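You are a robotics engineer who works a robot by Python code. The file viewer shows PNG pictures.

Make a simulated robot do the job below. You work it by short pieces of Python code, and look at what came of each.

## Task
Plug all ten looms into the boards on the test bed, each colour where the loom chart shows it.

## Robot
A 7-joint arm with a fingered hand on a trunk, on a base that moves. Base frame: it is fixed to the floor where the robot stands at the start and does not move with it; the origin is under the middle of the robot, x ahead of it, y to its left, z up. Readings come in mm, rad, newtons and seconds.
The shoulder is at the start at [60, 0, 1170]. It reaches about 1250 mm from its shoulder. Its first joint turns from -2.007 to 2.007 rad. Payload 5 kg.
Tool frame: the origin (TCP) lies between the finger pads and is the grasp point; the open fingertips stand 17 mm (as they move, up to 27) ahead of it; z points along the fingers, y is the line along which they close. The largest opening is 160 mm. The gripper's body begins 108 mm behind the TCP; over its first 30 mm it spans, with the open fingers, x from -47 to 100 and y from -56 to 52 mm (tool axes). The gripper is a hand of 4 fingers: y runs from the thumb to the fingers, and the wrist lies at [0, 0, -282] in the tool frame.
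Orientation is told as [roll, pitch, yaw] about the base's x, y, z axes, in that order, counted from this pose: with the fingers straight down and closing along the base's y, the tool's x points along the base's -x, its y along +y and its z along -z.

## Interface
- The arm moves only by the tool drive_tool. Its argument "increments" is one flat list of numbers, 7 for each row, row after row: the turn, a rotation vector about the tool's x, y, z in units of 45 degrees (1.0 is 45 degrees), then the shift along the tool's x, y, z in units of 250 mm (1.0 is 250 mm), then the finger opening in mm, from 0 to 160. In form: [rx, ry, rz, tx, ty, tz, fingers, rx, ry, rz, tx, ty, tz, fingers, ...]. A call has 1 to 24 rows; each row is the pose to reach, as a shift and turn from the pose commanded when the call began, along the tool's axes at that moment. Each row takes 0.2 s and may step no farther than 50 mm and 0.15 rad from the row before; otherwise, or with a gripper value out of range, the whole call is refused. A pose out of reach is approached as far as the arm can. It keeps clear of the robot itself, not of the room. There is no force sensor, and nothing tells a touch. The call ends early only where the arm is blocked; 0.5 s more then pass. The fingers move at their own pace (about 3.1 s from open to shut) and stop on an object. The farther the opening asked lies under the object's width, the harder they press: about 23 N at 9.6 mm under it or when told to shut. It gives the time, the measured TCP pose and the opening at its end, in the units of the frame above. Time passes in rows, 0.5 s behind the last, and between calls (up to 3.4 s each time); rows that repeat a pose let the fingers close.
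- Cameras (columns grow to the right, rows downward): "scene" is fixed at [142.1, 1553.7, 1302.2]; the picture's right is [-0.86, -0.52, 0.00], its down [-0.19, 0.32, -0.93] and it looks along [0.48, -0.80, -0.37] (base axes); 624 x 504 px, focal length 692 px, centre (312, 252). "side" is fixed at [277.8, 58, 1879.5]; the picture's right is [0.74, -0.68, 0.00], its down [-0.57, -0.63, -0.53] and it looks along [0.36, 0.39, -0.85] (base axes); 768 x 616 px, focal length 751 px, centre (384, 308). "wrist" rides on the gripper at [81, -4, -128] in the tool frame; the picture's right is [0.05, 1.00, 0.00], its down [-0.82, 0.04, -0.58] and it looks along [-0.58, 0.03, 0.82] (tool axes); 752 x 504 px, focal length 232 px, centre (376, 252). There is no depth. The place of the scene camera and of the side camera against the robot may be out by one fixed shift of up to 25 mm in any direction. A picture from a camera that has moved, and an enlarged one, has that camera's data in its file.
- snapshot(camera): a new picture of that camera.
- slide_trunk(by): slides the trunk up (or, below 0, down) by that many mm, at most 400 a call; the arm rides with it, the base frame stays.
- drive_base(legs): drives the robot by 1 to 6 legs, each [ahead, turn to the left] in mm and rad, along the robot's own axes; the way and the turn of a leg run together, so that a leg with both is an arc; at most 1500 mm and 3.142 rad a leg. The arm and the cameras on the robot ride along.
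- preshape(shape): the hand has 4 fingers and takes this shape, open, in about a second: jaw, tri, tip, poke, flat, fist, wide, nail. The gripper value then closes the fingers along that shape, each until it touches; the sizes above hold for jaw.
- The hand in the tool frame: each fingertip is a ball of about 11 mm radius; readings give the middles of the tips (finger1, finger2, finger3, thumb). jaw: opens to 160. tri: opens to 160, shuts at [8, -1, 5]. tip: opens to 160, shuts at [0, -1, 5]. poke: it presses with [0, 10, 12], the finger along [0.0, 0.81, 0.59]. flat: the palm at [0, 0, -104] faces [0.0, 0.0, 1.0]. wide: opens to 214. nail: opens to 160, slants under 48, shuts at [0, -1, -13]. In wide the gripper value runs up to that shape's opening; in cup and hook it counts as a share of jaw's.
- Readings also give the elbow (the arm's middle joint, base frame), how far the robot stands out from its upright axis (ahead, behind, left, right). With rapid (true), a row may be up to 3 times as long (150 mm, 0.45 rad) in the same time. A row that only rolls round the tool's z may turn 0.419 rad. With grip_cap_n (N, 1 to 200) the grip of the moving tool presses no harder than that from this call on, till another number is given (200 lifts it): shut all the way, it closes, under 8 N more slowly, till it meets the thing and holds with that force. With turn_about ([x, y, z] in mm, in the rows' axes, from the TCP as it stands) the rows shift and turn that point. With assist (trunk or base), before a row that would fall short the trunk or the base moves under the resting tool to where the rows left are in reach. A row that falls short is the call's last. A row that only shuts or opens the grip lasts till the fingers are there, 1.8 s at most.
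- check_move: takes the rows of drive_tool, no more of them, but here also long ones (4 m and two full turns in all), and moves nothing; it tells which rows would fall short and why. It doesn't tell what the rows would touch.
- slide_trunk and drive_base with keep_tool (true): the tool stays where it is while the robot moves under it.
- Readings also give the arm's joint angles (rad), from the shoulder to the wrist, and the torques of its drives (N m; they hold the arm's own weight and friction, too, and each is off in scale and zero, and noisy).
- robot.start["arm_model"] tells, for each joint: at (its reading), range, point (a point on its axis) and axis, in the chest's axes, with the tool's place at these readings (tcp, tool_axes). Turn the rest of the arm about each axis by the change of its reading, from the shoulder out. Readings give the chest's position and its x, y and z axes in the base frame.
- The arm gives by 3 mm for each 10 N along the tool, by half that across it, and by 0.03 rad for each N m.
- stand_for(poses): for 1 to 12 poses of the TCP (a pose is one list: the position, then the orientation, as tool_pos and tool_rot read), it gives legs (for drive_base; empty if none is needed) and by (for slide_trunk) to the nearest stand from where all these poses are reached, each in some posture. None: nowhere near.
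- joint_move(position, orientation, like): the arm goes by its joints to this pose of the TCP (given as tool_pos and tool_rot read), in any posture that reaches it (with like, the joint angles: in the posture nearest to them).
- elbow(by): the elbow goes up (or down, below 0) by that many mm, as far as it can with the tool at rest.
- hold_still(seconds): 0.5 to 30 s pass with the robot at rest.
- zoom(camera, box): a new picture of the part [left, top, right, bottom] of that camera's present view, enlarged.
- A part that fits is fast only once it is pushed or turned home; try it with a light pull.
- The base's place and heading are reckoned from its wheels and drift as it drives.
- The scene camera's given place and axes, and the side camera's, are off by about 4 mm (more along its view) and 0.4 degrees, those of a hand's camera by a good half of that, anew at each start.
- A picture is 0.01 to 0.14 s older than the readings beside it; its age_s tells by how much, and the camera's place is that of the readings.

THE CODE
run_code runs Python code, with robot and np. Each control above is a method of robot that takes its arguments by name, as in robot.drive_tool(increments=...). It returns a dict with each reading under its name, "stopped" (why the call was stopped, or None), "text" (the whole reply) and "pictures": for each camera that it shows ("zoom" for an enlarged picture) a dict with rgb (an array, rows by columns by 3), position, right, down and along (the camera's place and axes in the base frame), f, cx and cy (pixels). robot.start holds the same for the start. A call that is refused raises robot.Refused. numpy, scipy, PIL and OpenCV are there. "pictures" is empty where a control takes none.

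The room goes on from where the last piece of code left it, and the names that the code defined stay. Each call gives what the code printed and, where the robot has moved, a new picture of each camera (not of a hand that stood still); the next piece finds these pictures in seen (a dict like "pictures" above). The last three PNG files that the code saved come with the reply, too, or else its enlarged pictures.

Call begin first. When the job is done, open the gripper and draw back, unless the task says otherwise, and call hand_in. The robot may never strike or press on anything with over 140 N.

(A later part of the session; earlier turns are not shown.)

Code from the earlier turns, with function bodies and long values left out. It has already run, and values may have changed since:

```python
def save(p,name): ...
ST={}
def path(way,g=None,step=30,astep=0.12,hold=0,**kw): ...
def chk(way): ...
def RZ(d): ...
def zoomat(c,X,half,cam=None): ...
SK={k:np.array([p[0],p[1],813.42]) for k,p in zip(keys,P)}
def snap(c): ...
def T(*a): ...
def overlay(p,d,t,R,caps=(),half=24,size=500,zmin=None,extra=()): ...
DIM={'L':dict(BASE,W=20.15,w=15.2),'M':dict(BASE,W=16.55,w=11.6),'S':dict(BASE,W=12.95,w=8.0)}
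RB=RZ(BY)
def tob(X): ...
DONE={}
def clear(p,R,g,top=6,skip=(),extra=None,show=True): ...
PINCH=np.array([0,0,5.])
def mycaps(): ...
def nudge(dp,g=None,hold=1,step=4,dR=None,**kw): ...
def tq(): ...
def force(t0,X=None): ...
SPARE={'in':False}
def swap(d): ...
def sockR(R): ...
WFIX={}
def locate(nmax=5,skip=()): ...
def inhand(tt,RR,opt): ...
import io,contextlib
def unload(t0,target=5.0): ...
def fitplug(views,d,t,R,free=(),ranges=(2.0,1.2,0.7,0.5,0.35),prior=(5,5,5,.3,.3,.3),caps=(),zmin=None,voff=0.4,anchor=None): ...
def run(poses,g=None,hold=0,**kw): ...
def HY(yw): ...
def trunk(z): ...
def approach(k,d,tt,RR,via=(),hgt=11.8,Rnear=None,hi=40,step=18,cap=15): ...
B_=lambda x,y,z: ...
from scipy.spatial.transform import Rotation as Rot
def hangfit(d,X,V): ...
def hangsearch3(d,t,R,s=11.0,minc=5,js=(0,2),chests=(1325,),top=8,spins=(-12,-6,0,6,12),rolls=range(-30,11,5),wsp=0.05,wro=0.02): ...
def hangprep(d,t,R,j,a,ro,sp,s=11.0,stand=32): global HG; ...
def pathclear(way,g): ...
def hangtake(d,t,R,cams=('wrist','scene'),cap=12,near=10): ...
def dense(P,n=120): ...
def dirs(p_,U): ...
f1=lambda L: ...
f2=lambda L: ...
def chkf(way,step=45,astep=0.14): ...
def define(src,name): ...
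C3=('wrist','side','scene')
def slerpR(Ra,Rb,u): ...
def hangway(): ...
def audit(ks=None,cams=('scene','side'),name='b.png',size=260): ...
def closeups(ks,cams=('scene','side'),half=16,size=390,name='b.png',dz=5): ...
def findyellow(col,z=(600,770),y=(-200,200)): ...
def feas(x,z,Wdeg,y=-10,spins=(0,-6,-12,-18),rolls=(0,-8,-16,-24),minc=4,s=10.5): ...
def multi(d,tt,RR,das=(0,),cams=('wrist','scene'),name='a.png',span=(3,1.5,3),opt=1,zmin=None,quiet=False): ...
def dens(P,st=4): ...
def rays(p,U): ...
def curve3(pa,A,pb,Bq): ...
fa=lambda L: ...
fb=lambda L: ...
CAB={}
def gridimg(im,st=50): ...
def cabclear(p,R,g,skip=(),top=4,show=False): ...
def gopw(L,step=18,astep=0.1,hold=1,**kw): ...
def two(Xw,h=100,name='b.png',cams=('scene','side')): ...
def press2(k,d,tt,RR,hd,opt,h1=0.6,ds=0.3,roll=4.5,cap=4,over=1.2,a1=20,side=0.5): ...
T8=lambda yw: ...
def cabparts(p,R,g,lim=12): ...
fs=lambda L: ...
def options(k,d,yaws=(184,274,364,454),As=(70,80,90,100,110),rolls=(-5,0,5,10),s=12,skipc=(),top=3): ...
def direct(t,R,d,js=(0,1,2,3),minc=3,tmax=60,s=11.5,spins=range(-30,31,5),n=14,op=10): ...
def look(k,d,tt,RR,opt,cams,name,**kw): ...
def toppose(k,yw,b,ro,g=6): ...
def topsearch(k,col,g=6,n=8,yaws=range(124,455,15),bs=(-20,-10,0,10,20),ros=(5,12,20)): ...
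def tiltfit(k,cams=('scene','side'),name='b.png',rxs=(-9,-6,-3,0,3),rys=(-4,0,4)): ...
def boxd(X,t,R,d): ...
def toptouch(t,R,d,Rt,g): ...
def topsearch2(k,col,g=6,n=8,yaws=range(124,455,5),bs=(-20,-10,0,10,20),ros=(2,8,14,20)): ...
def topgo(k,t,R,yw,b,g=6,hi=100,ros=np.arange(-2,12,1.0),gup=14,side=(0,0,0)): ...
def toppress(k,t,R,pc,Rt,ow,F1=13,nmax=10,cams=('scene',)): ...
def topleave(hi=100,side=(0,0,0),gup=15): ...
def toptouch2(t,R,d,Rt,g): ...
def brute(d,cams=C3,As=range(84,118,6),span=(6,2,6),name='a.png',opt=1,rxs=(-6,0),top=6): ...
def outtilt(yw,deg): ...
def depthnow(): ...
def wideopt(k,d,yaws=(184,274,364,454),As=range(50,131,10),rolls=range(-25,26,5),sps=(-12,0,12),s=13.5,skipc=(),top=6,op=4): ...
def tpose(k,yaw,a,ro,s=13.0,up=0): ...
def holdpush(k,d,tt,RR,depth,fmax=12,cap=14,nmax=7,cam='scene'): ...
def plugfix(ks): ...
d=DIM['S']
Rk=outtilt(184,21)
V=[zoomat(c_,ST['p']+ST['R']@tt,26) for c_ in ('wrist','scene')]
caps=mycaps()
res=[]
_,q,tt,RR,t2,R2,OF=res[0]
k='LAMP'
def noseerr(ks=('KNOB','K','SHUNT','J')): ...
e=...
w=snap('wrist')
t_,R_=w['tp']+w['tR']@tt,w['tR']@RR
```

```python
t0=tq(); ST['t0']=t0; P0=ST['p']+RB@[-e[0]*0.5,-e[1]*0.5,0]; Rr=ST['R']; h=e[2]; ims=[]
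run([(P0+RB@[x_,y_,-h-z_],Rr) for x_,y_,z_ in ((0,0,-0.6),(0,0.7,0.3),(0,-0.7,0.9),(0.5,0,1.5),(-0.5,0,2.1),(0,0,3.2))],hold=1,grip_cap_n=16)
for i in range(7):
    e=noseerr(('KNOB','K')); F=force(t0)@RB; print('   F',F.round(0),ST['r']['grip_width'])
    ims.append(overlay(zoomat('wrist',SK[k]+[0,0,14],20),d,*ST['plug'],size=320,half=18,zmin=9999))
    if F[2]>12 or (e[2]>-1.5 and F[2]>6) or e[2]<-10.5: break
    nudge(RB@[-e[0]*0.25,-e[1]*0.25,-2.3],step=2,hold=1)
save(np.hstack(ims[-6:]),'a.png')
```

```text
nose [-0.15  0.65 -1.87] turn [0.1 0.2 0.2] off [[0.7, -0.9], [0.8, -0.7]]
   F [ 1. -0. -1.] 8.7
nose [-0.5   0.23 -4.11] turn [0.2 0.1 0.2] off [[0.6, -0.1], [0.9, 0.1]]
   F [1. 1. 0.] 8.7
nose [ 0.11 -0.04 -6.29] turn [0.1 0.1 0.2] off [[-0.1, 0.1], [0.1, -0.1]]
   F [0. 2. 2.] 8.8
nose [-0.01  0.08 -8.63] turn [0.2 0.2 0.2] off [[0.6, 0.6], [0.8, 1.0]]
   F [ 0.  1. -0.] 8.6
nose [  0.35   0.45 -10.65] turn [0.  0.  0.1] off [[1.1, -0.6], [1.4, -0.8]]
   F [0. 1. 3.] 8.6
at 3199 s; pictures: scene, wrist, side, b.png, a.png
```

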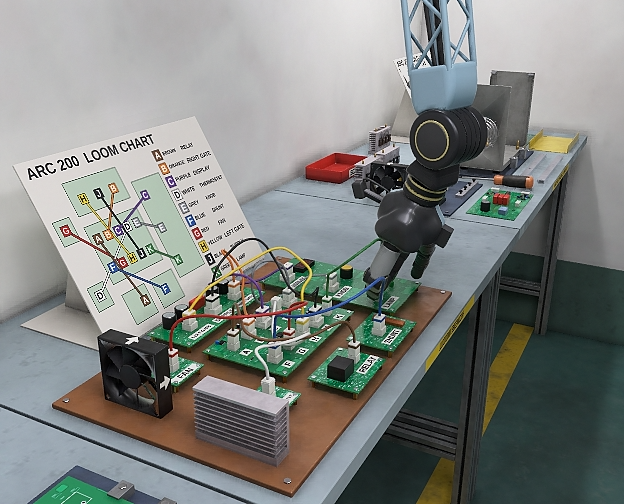

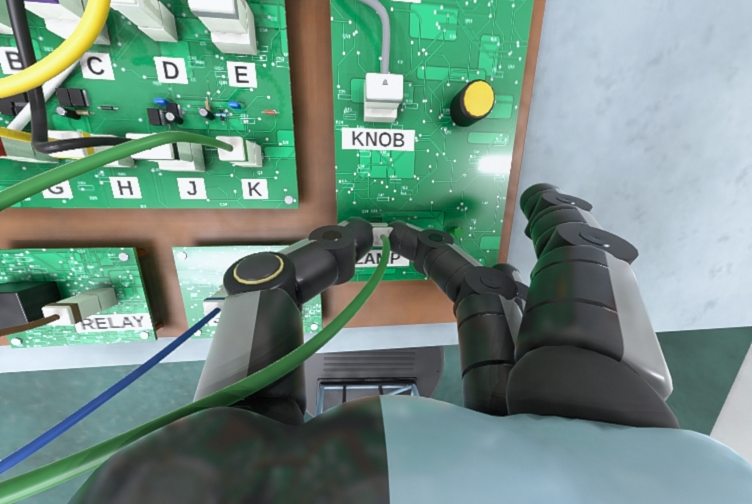

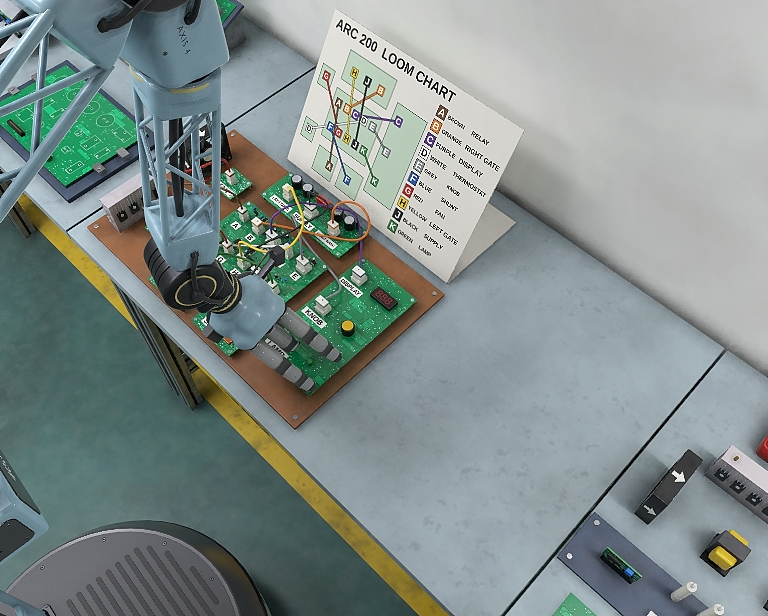

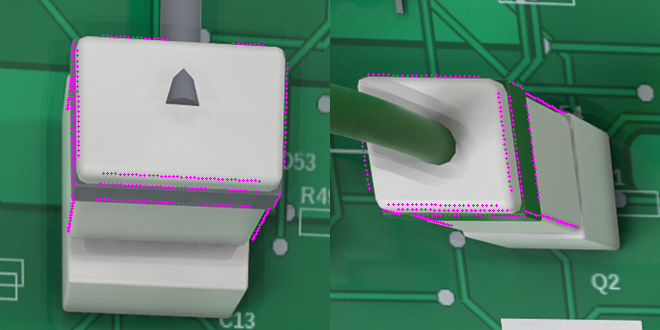

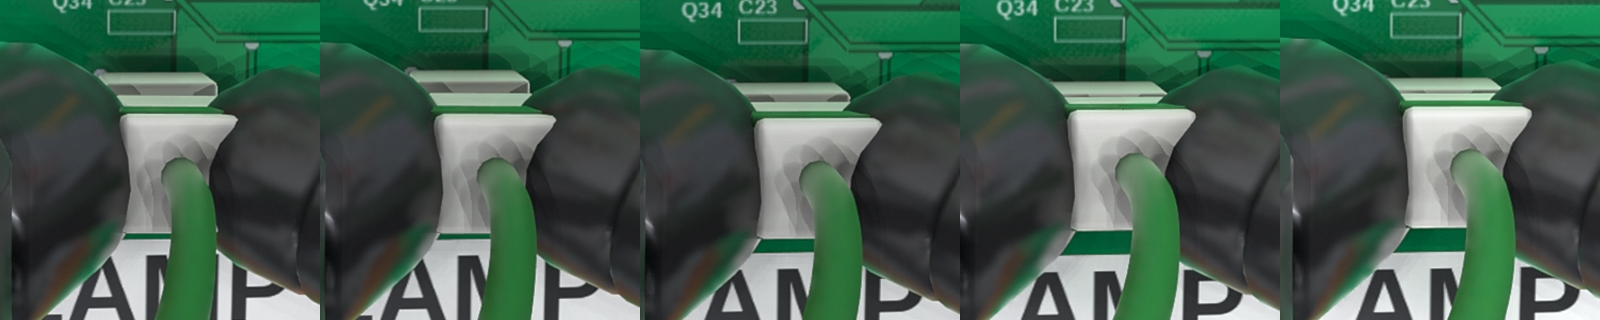

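```python
for i in range(4):
    nudge([0,0,-1.6],step=1.6,hold=2)
    e=noseerr(('KNOB','K')); F=force(t0)@RB; print('   F',F.round(0),ST['r']['grip_width'])
    if F[2]>10: break
save(np.hstack([overlay(zoomat('wrist',SK[k]+[0,0,14],20),d,*ST['plug'],size=400,half=18,zmin=9999),overlay(zoomat('scene',SK[k]+[0,0,4],14),d,*ST['plug'],size=400,half=24,zmin=9999)]),'a.png')
```

```text
nose [  0.43   0.36 -11.11] turn [0.1 0.  0.2] off [[1.1, -0.6], [1.4, -0.7]]
   F [-1.  2.  6.] 8.7
nose [  0.15   0.33 -11.05] turn [ 0.1 -0.2 -0. ] off [[1.1, -0.0], [1.2, 0.2]]
   F [-0.  2. 10.] 9.3
nose [  0.1    0.4  -11.35] turn [-0.  -0.3  0. ] off [[1.3, -0.1], [1.4, 0.1]]
   F [-0.  2. 12.] 9.2
at 3201 s; pictures: scene, wrist, side, b.png, a.png
```

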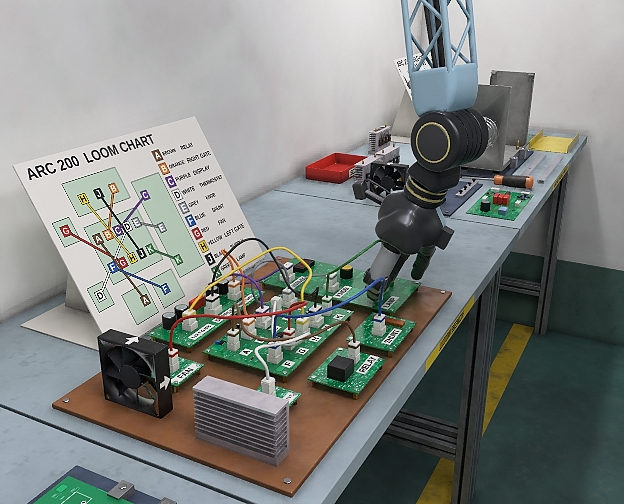

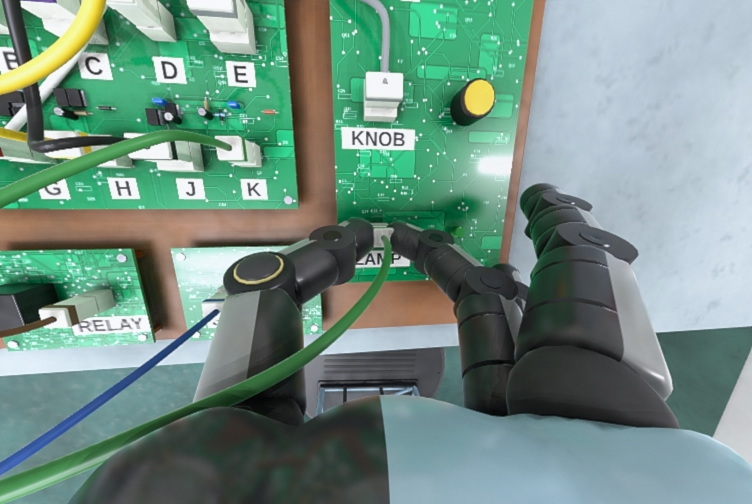

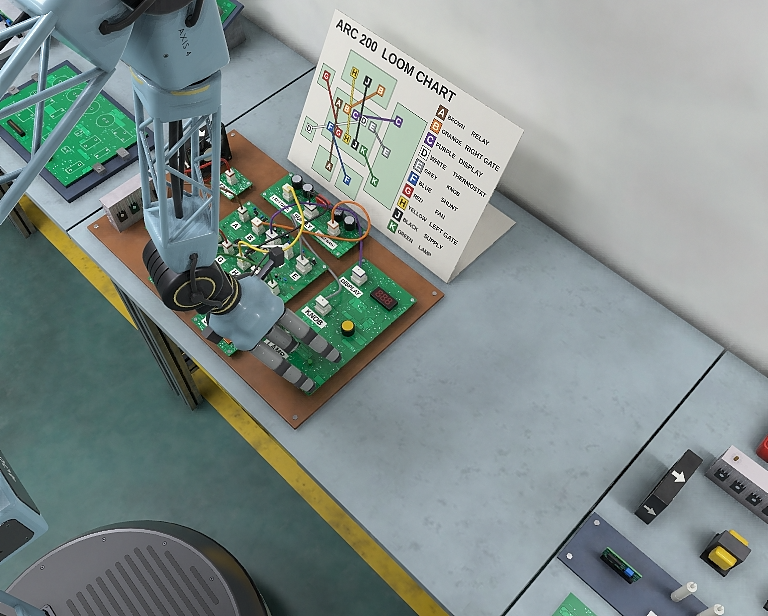

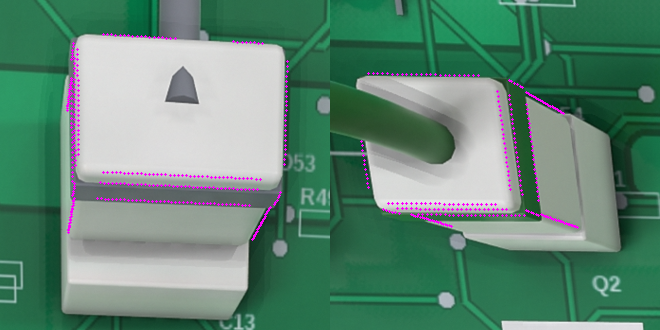

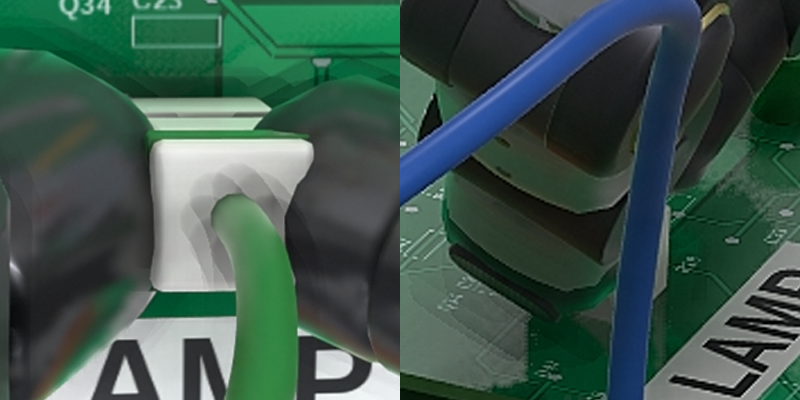

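```python
print('unload',unload(ST['t0'],target=3).round(0))
nudge([0,0,0],g=d['W']+9,hold=3,grip_cap_n=200); SPARE['in']=False; P0=ST['p'].copy(); Rr=ST['R']
wy=[(P0+RB@np.array(w_,float),Rr) for w_ in ((-4,0,4),(-22,-2,12),(-58,-8,26))]
s_=chk(wy); print(s_[:100],pathclear(wy,22)); assert s_.startswith('every')
path(wy[:1],step=3); path(wy[1:],step=8,hold=2)
DONE[k]='green'
o=audit(['LAMP','K'],('side','scene'))
```

```text
unload [-1.  2.  3.]
every row is in reach
fingertips at the last pose, as now bent (base frame): [[541.0, 501.0, 887.0], (5.2, 'dispb', 'tnail')
LAMP     green   [-0.16 -0.02 -0.36] [-0.1  0.5 -0.6] [0.78, 0.58]
K        green   [-0.06 -0.03 -0.34] [-0.2 -0.2  0.9] [0.89, 0.92]
at 3207 s; pictures: scene, wrist, side, b.png
```

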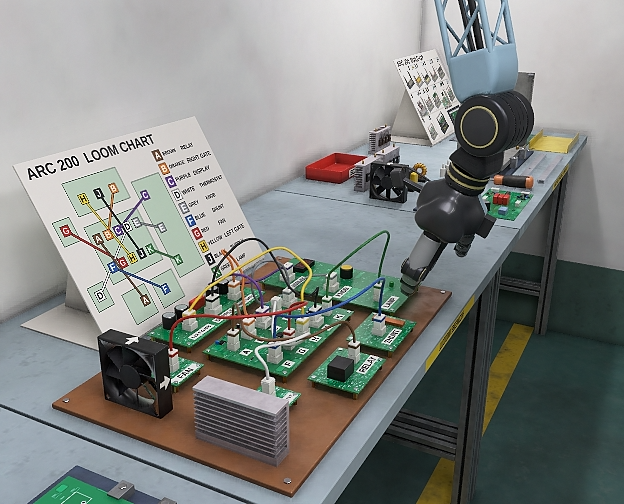

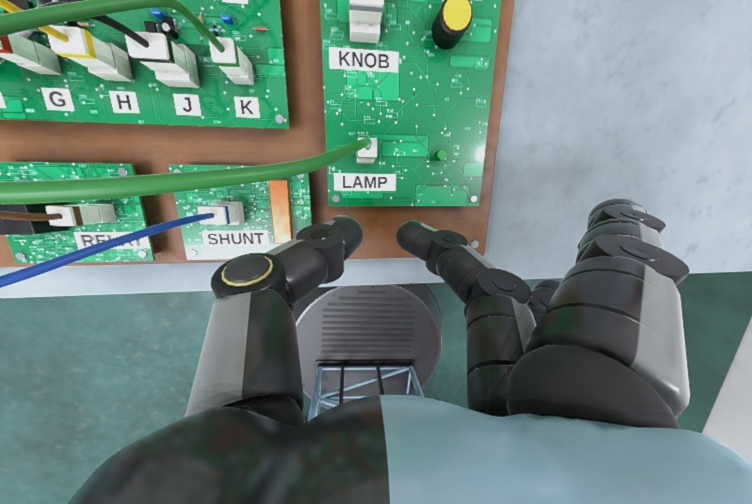

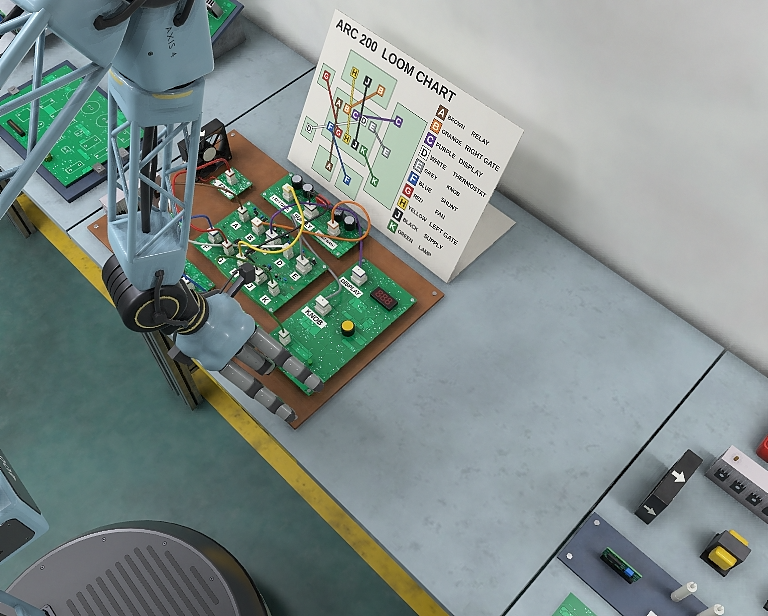

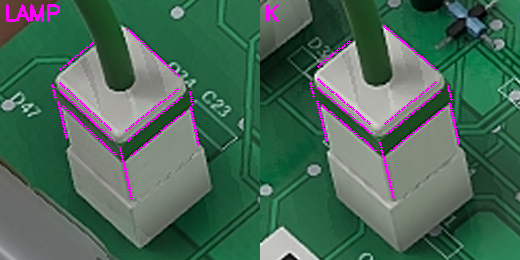

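```python
wy=[(B_(-185,-235,875),outtilt(184,10)),(B_(-140,-320,940),HY(186)),(B_(-60,-340,1060),HY(200))]
s_=chk(wy); print(s_[:100],pathclear(wy,22)); assert s_.startswith('every')
path(wy,step=22,astep=0.1); print(ST['q'])
trunk(1150)
wy=[(B_(-40,-100,1085),HY(240)),(B_(0,190,1070),HY(274))]
s_=chk(wy); print(s_[:200],pathclear(wy,22)); assert s_.startswith('every')
path(wy,step=35,astep=0.12,hold=1); print(ST['q'])
ks=list('ABCDEFGHJK')+['RELAY','RGATE','DISPLAY','THERMO','KNOB','SHUNT','FAN','LGATE','SUPPLY','LAMP']
o=audit(ks,('side','scene'),name='b.png',size=300)
```

```text
every row is in reach
fingertips at the last pose, as now bent (base frame): [[714.0, 355.0, 1080.0] (36.0, 'dispb', 'tnail')
[ 0.04  0.57 -0.13  2.05  0.07  0.5   1.  ]
trunk None 1150.2 [ 0.02  0.32 -0.14  1.97  0.01  0.84  1.04]
every row is in reach
fingertips at the last pose, as now bent (base frame): [[791.0, 1034.0, 1089.0], [692.0, 997.0, 1063.0], [793.0, 974.0, 1086.0], [647.0, 993.0, 1064.0]] (171.9, 'chart', 'spn-30')
[-0.48  0.59  0.24  1.52 -0.18  1.02  0.7 ]
A        brown   [-0.13 -0.   -0.21] [-0.  -1.4  2.4] [0.93, 0.91]
B        orange  [-0.07  0.21 -0.31] [-0.1 -0.3  0.6] [0.97, 0.78]
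C        purple  [ 0.08  0.36 -0.21] [0.3 0.3 0.4] [0.78, 0.75]
D        white   [ 0.11  0.07 -0.25] [ 0.8 -0.   0.7] [0.55, 0.7]
E        grey    [ 0.06  0.05 -0.31] [-0.2 -0.5  0.5] [0.93, 0.76]
F        blue    [-0.07  0.08 -0.31] [-0.1 -0.2  0.9] [0.77, 0.72]
G        red     [-0.01  0.01 -0.25] [ 0.  -0.3  0.3] [0.92, 0.78]
H        yellow  [ 0.05  0.25 -0.38] [-0.1 -0.5 -1. ] [0.43, 0.88]
J        black   [-0.07  0.18 -0.27] [ 0.1 -0.5  0.1] [0.86, 0.65]
K        green   [-0.07 -0.02 -0.35] [-0.2 -0.2  0.8] [0.89, 0.94]
RELAY    brown   [-0.27  0.13 -0.35] [-0.1  0.2 -2.8] [0.73, 0.86]
RGATE    orange  [ 0.07  0.13 -0.3 ] [-0.1 -0.2 -0.3] [0.8, 0.98]
DISPLAY  purple  [-0.28 -0.24 -0.26] [-0.2  0.2  1. ] [0.91, 0.75]
THERMO   white   [-0.07  0.16  0.14] [-0.6  1.5 -1.5] [0.55, 0.9]
KNOB     grey    [-0.07  0.1  -0.34] [-0.1 -0.3  0.4] [0.91, 0.75]
SHUNT    blue    [-0.09  0.32 -0.36] [ 0.  -0.1 -0.8] [0.79, 0.8]
FAN      red     [-0.07 -0.11 -0.37] [-0.3 -0.4  1. ] [0.91, 0.64]
LGATE    yellow  [-0.08  0.21 -0.45] [-0.2 -0.2  0.2] [0.68, 0.68]
SUPPLY   black   [-0.14  0.01 -0.3 ] [ 0.2 -0.   0.3] [0.76, 0.94]
LAMP     green   [-0.18 -0.   -0.36] [-0.1  0.5 -0.7] [0.8, 0.51]
at 3218 s; pictures: scene, wrist, side, b.png
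```

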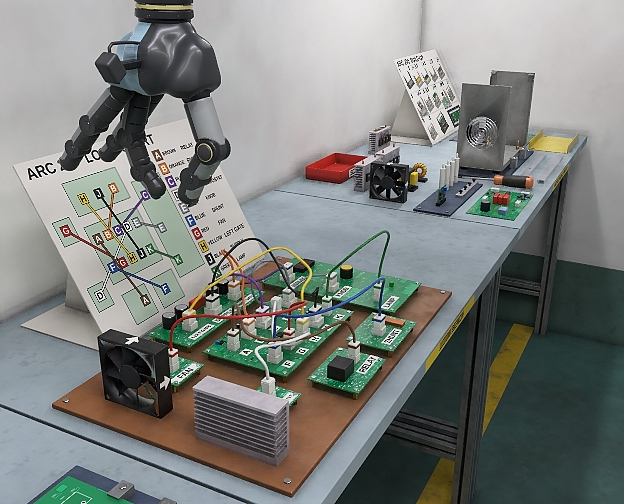

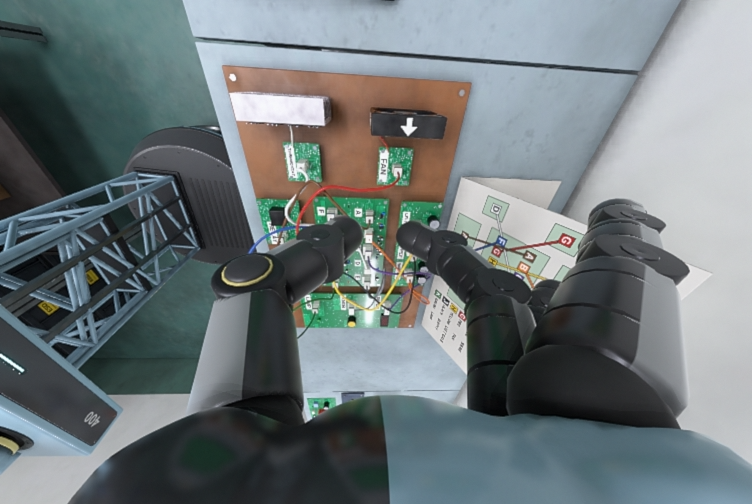

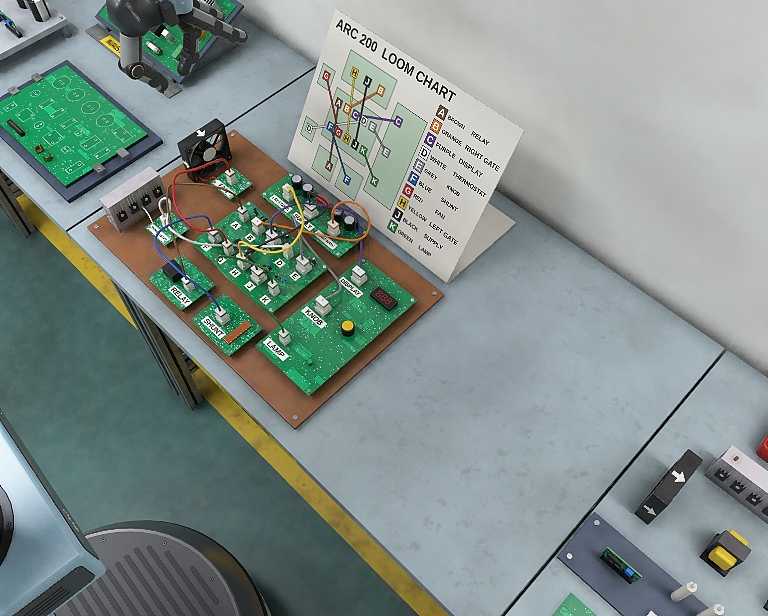

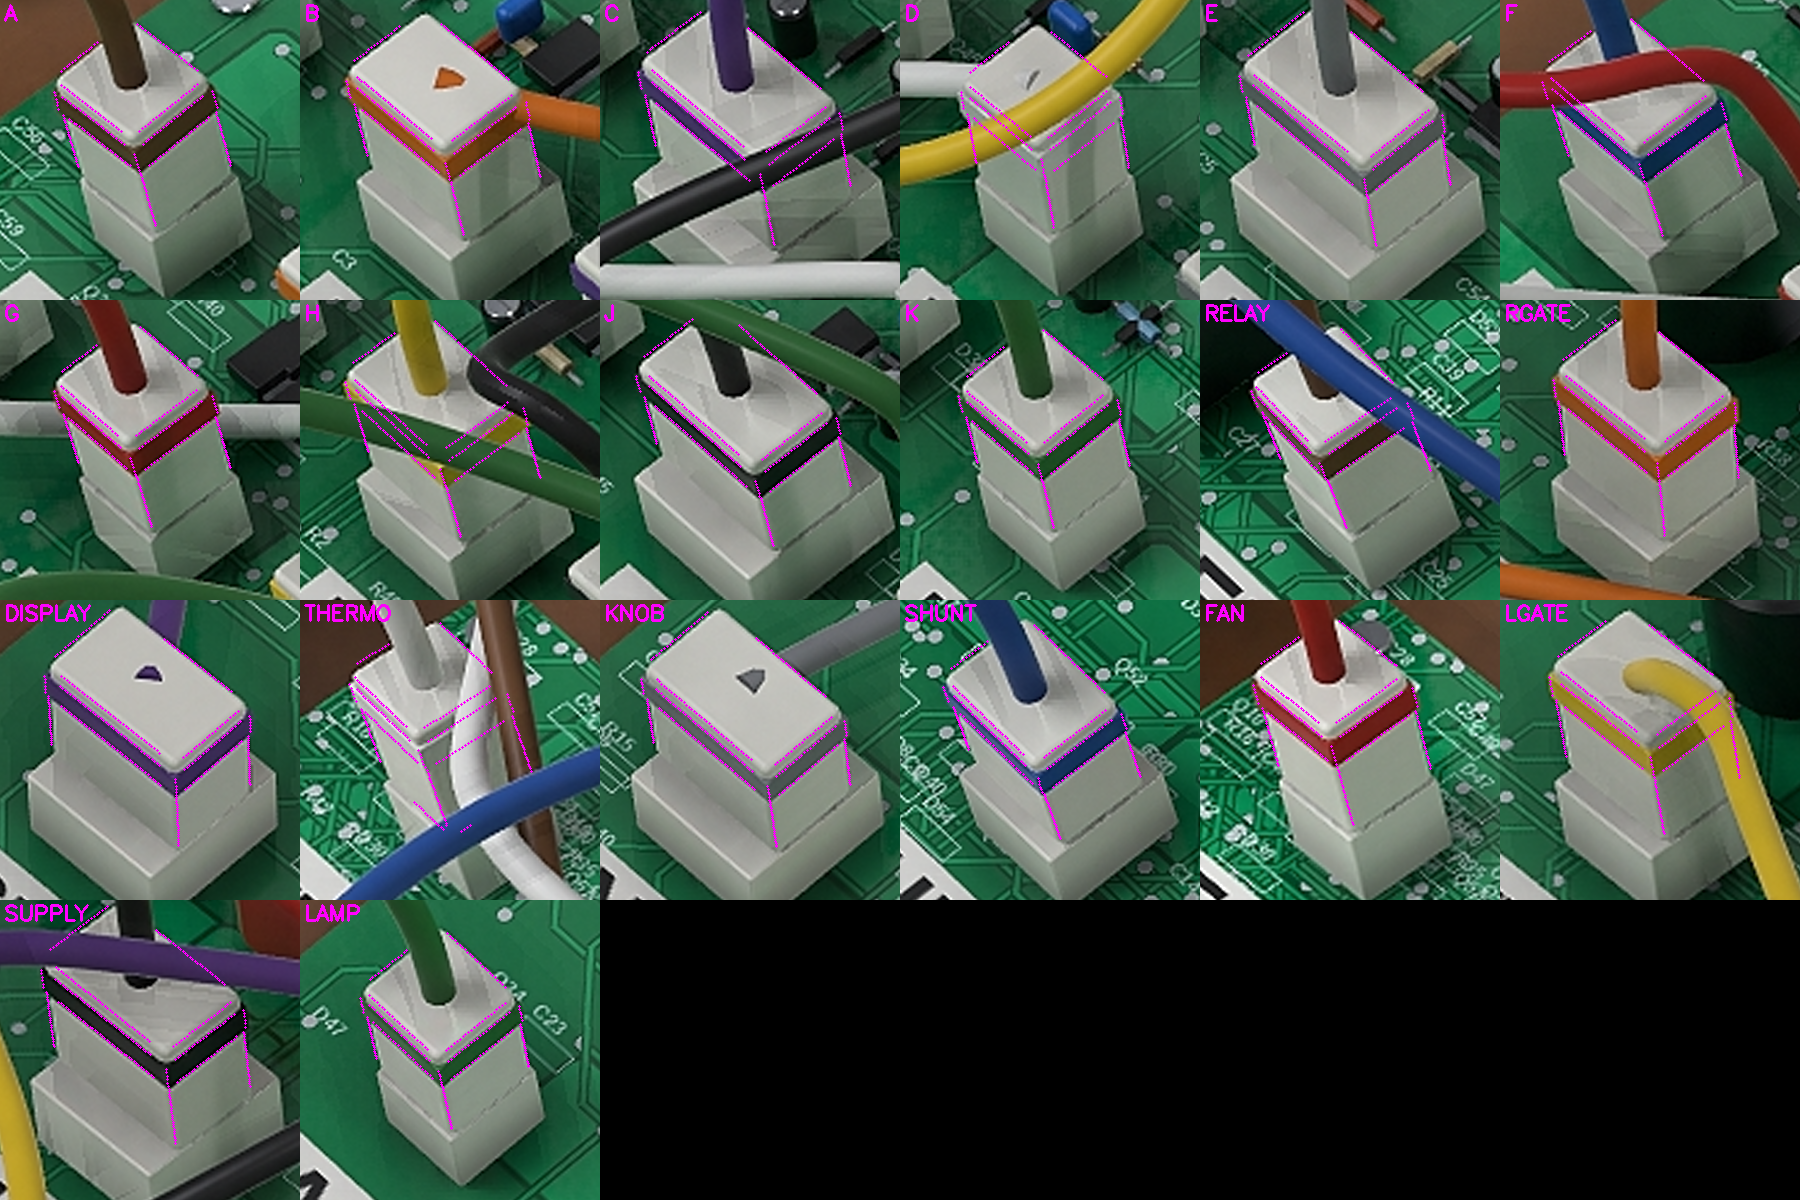

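```python
closeups(['THERMO','FAN','RELAY','A'],cams=('scene',),half=14,size=460,name='a.png',dz=4)
t,R,im=tiltfit('THERMO',name=None)
pa=zoomat('scene',B_(-110,130,855),62); pb=zoomat('side',B_(-110,130,855),72)
save(np.hstack([gridimg(pa['rgb']),gridimg(pb['rgb'])[:504]]),'b.png')
```

```text
THERMO [-0.05  0.1   0.16] [-0.8  1.4 -1.7] [0.87, 0.48] top [ 0.38  0.33 18.06]
at 3218 s; pictures: a.png, b.png
```

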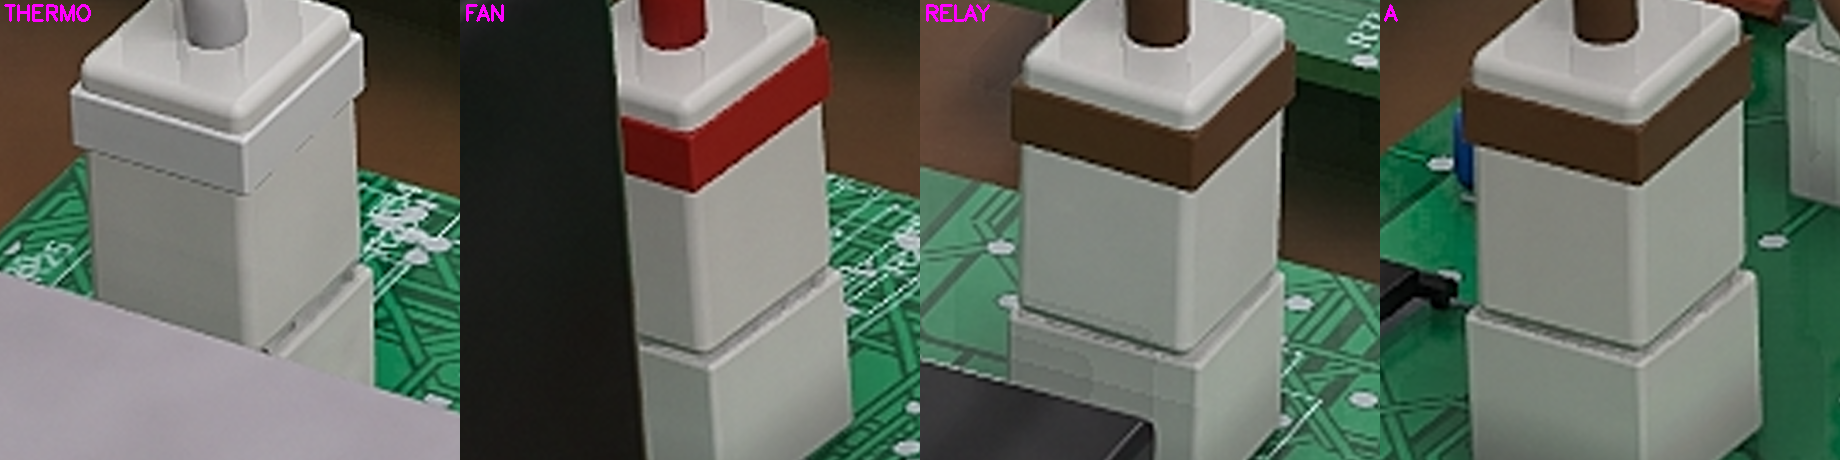

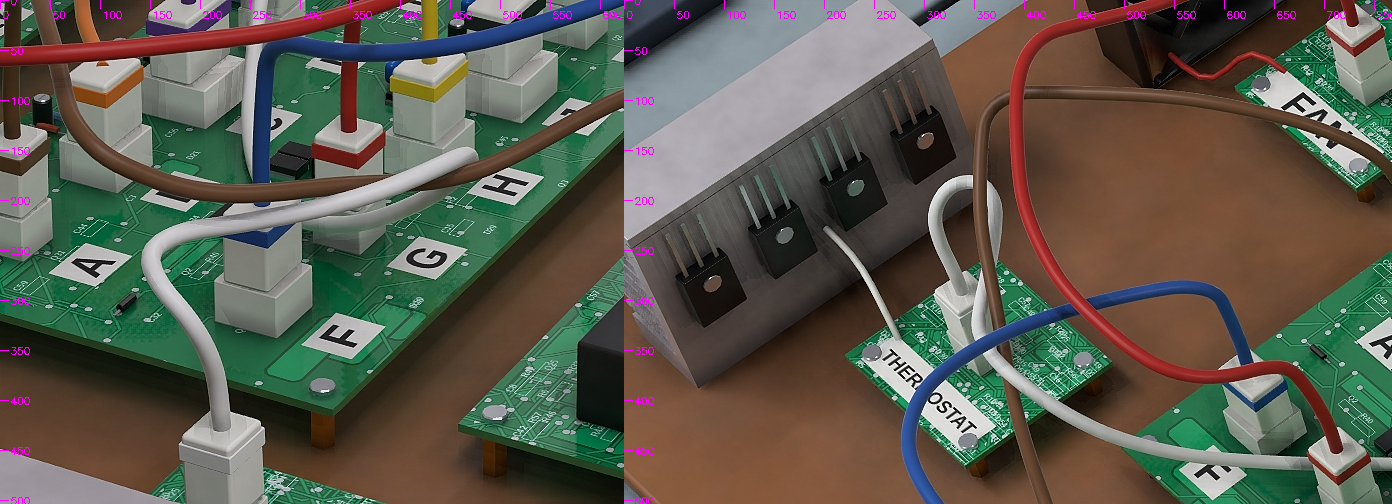

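```python
k='THERMO'; dS=DIM['S']; dt=swap(dS); DONE_=dict(DONE)
for a,ro in ((61,6),(61,3),(66,6),(66,3),(70,3),(70,6),(56,6)):
    p_,R_,Q=tpose(k,454,a,ro,s=13.0); o=[]
    for sp_,g_ in ((True,7.5),(False,19)):
        SPARE['in']=sp_; o.append((clear(p_,R_,g_,skip=('s'+k,'p'+k),show=False)[:2],[c for c in cabparts(p_,R_,g_,lim=6) if not(c[1]=='white' and c[3][2]<842)]))
    print(a,ro,o)
SPARE['in']=False
print([tuple(int(v) for v in tob(x[:3])) for x in CAB['red'][::8]])
```

```text
61 6 [([(-0.5, 'hs', 'spp-30'), (0.8, 'hs', 'sp-30')], []), ([(4.9, 'thb', 'tnail'), (10.1, 'hs', 'spp-30')], [])]
61 3 [([(-1.1, 'hs', 'spp-30'), (1.6, 'hs', 'sp-30')], []), ([(5.9, 'thb', 'tnail'), (9.4, 'hs', 'spp-30')], [])]
66 6 [([(5.4, 'hs', 'spp-30'), (5.6, 'thb', 'tnail')], []), ([(4.8, 'thb', 'tnail'), (15.0, 'hs', 'spp-30')], [])]
66 3 [([(4.3, 'hs', 'spp-30'), (6.3, 'hs', 'sp-30')], []), ([(5.9, 'thb', 'tnail'), (14.1, 'hs', 'spp-30')], [])]
70 3 [([(6.5, 'thb', 'tnail'), (8.8, 'hs', 'spp-30')], []), ([(5.9, 'thb', 'tnail'), (18.1, 'hs', 'spp-30')], [])]
70 6 [([(5.6, 'thb', 'tnail'), (9.6, 'hs', 'sp-30')], []), ([(4.8, 'thb', 'tnail'), (19.4, 'hs', 'spp-30')], [])]
56 6 [([(-5.9, 'hs', 'spp-30'), (-3.9, 'hs', 'sp-30')], []), ([(5.1, 'thb', 'tnail'), (5.3, 'hs', 'spp-30')], [])]
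[(-67, 40, 831), (-69, 40, 855), (-81, 43, 875), (-100, 53, 885), (-106, 75, 889), (-105, 98, 894), (-98, 120, 899), (-85, 140, 902), (-68, 157, 904), (-45, 161, 900), (-23, 158, 893), (0, 157, 887), (22, 158, 879), (36, 163, 861), (40, 164, 838)]
at 3218 s; pictures: none, as the robot has not moved
```

```python
p_,R_,Q=tpose(k,454,70,3,s=13.0); g_=19; SPARE['in']=False
CW=CAB['white']; prev=np.zeros(2); offs=[]
for up in (4,8,13,19,26,34,44,56,70,90,120):
    best=None
    for dx in np.arange(-8,9,2.):
        for dy in np.arange(-4,17,2.):
            o=prev+[dx,dy]; pp=p_+RB@np.r_[o,up]
            mr=[m for m in clear(pp,R_,g_,skip=('s'+k,),show=False) if not (m[1]=='thb')][0]; mc=cabclear(pp,R_,g_)[0]
            sc=min(mr[0],mc[0],14)-0.12*np.hypot(dx,dy)
            if best is None or sc>best[0]: best=(sc,o,mr,mc)
    prev=best[1]; offs.append(np.r_[prev,up]); print(up,prev,best[2],best[3])
```

```text
4 [ 0. 16.] (6.1, 'pTHERMO', 'ttip') (10.6, 'white', 'ftip', (-110, 168, 835))
8 [ 2. 26.] (13.0, 'hs', 'tmid') (15.0, 'white', 'ftip', (-110, 170, 841))
13 [ 2. 26.] (14.0, 'hs', 'tj') (14.1, 'white', 'ftip', (-110, 171, 844))
19 [ 0. 26.] (14.2, 'hs', 'tj') (14.5, 'white', 'ftip', (-110, 172, 849))
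26 [ 2. 28.] (13.9, 'hs', 'tj') (13.9, 'white', 'ftip', (-109, 173, 852))
34 [ 2. 30.] (16.2, 'hs', 'tj') (14.0, 'white', 'ttip', (-102, 173, 865))
44 [ 2. 32.] (20.6, 'hs', 'ttip') (15.1, 'white', 'ttip', (-102, 173, 865))
56 [ 2. 32.] (26.3, 'hs', 'ttip') (14.6, 'brown', 'ttip', (-85, 169, 886))
70 [ 2. 32.] (35.3, 'hs', 'tnail') (14.2, 'brown', 'tnail', (-85, 169, 886))
90 [ 2. 32.] (49.9, 'hs', 'tnail') (20.3, 'brown', 'tnail', (-80, 168, 889))
120 [ 2. 32.] (76.4, 'hs', 'tnail') (40.9, 'red', 'tnail', (-66, 159, 904))
at 3218 s; pictures: none, as the robot has not moved
```

```python
wy=[(B_(-60,195,1060),HY(340)),(B_(-100,200,1020),HY(410)),(p_+RB@[2,32,130],R_)]
wy2=[(p_+RB@np.array(o,float),R_) for o in ((2,32,60),(2,29,24),(2,26,9))]
wy3=[(p_+RB@np.array(o,float),R_) for o in ((0,16,4),(0,6,1),(0,0,0))]
s_=chk(wy+wy2+wy3); print(s_[:200],pathclear(wy,19)); assert s_.startswith('every')
path(wy,g=19,step=30,astep=0.14); print(ST['q'])
path(wy2,step=10,hold=2); print(ST['q'])
tL,RL=t,R
V=[zoomat(c_,tL+[0,0,8],26) for c_ in C3]; caps=mycaps()
_,t2,R2,q=fitplug(V[:1],dS,tL,RL,ranges=(1.5,1.0,0.6,0.35),caps=caps,prior=(0.1,2,2,.01,.01,.01),zmin=813.7); print((t2-tL)@RB,q)
save(np.hstack([overlay(p__,dS,t_,RL,size=450,half=24,caps=caps,zmin=813.5) for p__,t_ in zip(V,(t2,tL,tL))]),'a.png')
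```

```text
every row is in reach
fingertips at the last pose, as now bent (base frame): [[446.0, 936.0, 866.0], [544.0, 960.0, 825.0], [445.0, 992.0, 842.0], [590.0, 962.0, 824.0]] (85.8, 'hs', 'tnail')
[-0.28  0.89  0.83  1.57 -0.75  1.37 -1.87]
[-0.33  1.04  0.74  1.58 -0.85  1.24 -1.8 ]
[ 1.32 -0.12 -0.02] [0.65]
at 3226 s; pictures: scene, wrist, side, a.png
```

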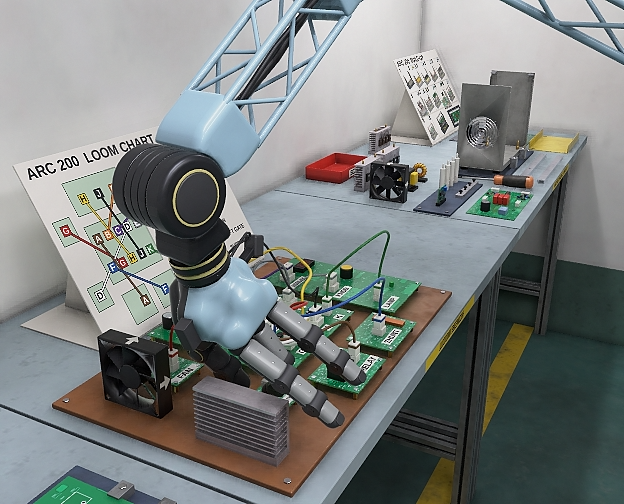

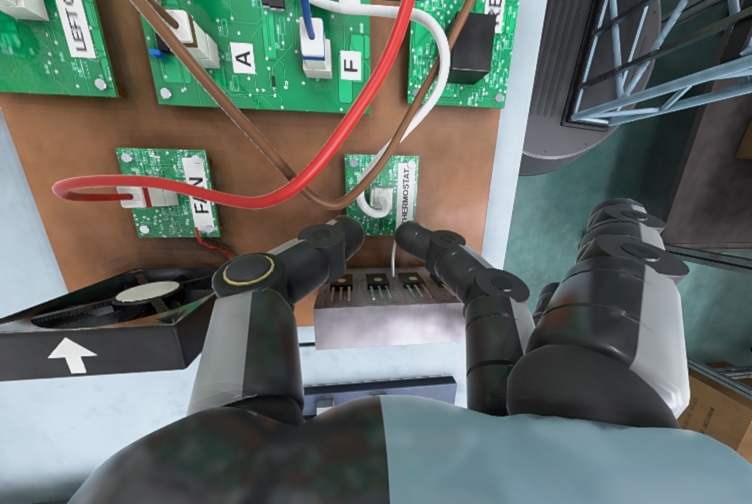

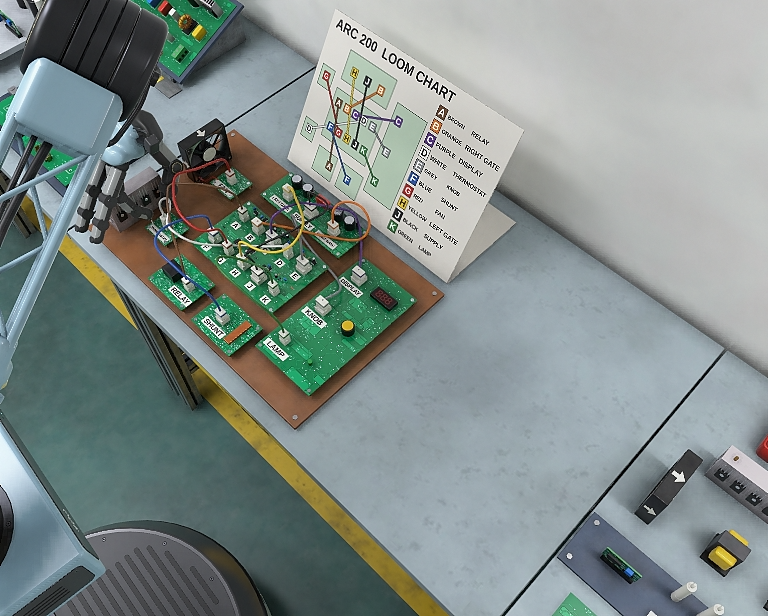

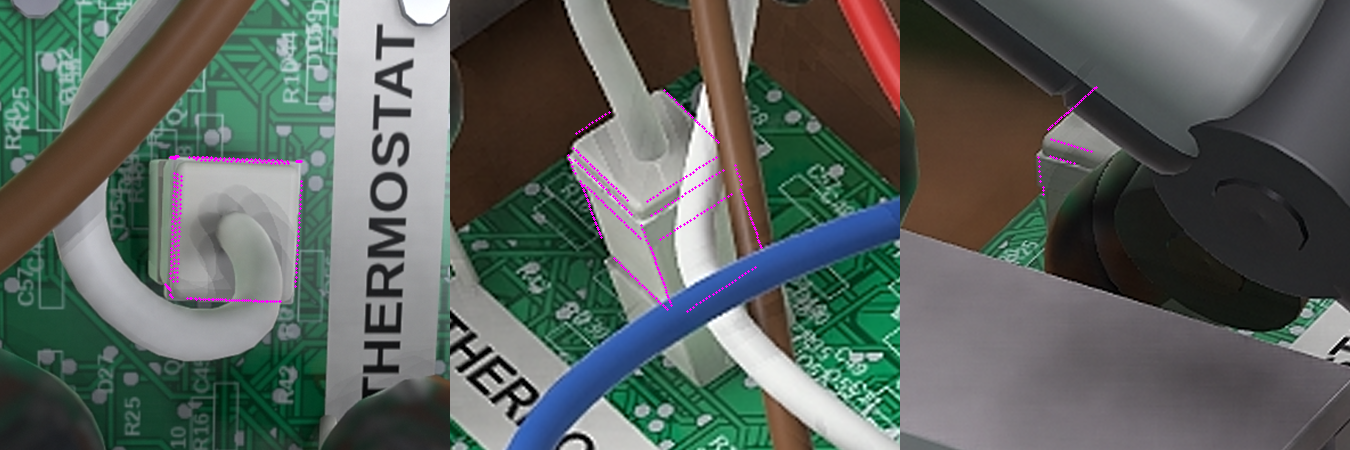

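```python
w=snap('wrist'); ow=w['tp']-ST['p']; cor=RB@[0.8,0,0]-ow; print(ow)
path([(pp+cor,Rr) for pp,Rr in wy3],step=4,hold=3)
V=[zoomat(c_,tL+[0,0,8],26) for c_ in ('wrist','side')]; caps=mycaps()
_,t2,R2,q=fitplug(V[:1],dS,tL+RB@[0.8,0,0],RL,ranges=(1.2,0.8,0.5,0.35),caps=caps,prior=(0.1,2,2,.01,.01,.01),zmin=813.7); print((t2-tL)@RB,q)
w=V[0]; e=t2-R2[:,0]*12.6-(w['tp']+w['tR']@PINCH); print('to go',e@RB)
save(np.hstack([overlay(p__,dS,t_,RL,size=450,half=24,caps=caps,zmin=813.5) for p__,t_ in zip(V,(t2,tL))]),'a.png')
```

```text
[ 0.28  0.64 -0.  ]
[0.76 0.04 0.01] [0.51]
to go [ 1.56 -0.16 -0.86]
at 3228 s; pictures: scene, wrist, side, a.png
```

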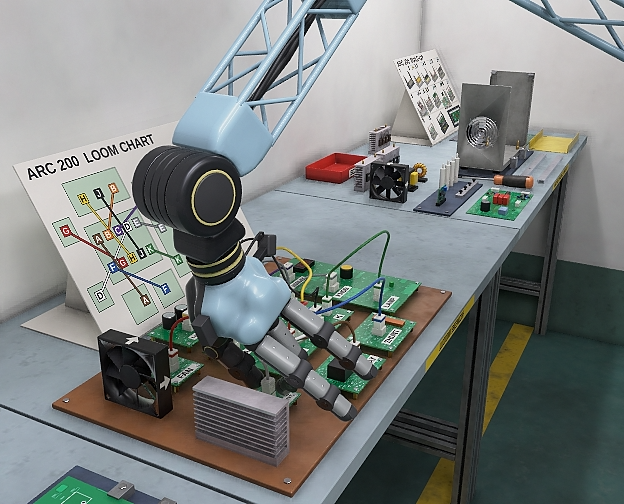

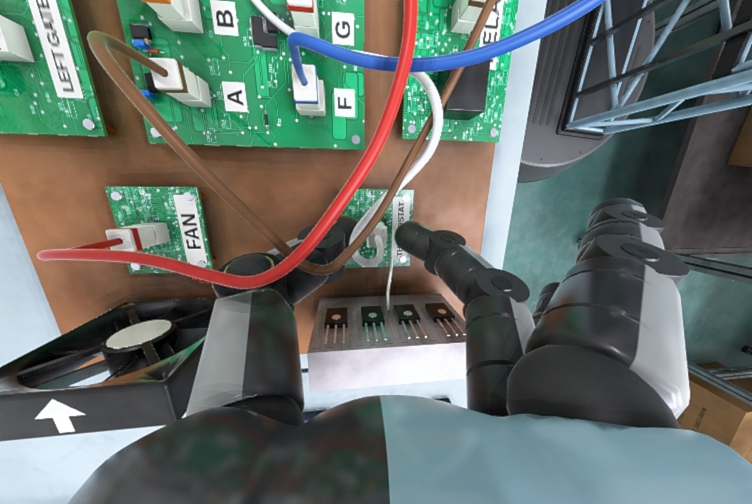

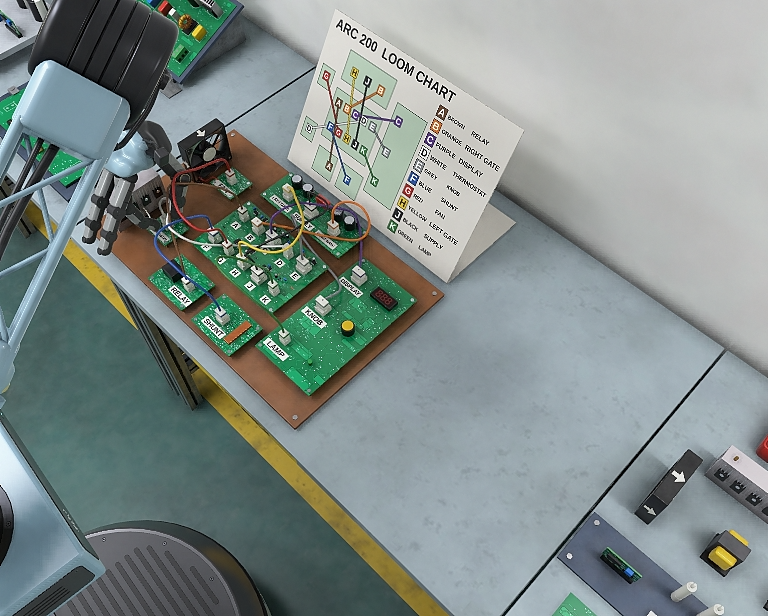

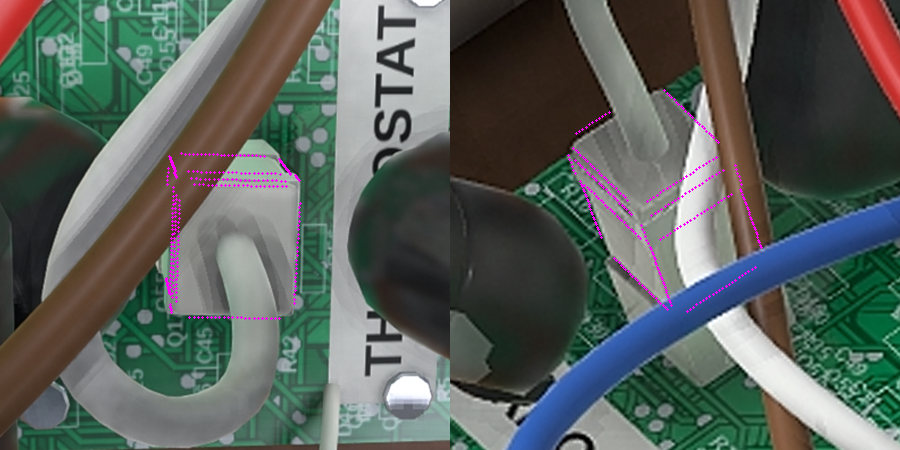

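```python
nudge(RB@[1.2,0,-0.6],step=2,hold=3); w=snap('wrist'); print('to go',(t2-R2[:,0]*12.6-(w['tp']+w['tR']@PINCH))@RB)
t0=tq(); ST['t0']=t0
nudge([0,0,0],g=0,hold=6,grip_cap_n=7); SPARE['in']=True; F=force(t0)@RB; print('closed',ST['r']['grip_width'],F.round(1))
if abs(F[0])>2.5: nudge(RB@[np.clip(F[0]*0.15,-1,1),0,0],hold=2); print((force(t0)@RB).round(1))
nudge([0,0,0],hold=3,grip_cap_n=15); print('closed',ST['r']['grip_width'],(force(t0)@RB).round(1))
for i in range(5):
    nudge([0,0,-1.3],step=1.3,hold=2); F=force(t0)@RB; print(F.round(1),ST['r']['grip_width'],tob(snap('wrist')['tp']))
    if F[2]>10: break
save(np.hstack([overlay(zoomat(c_,tL+[0,0,8],26),dS,tL,RL,size=450,half=24,zmin=9999) for c_ in C3]),'a.png')
```

```text
to go [ 0.3   0.79 -0.27]
closed 7.2 [-0.6 -0.3 -1. ]
closed 7.3 [-0.8 -0.8 -2. ]
[1.8 0.7 0.5] 7.2 [-109.02  166.6   829.66]
[ 0.4 -0.3  3.2] 7.7 [-108.83  166.59  829.33]
[ 0.3 -0.8  6. ] 7.8 [-108.44  166.41  828.63]
[ 0.5 -1.2  8.3] 7.7 [-108.46  166.54  828.02]
[ 1.6 -1.3 10.1] 7.8 [-109.35  166.26  827.77]
at 3236 s; pictures: scene, wrist, side, a.png
```

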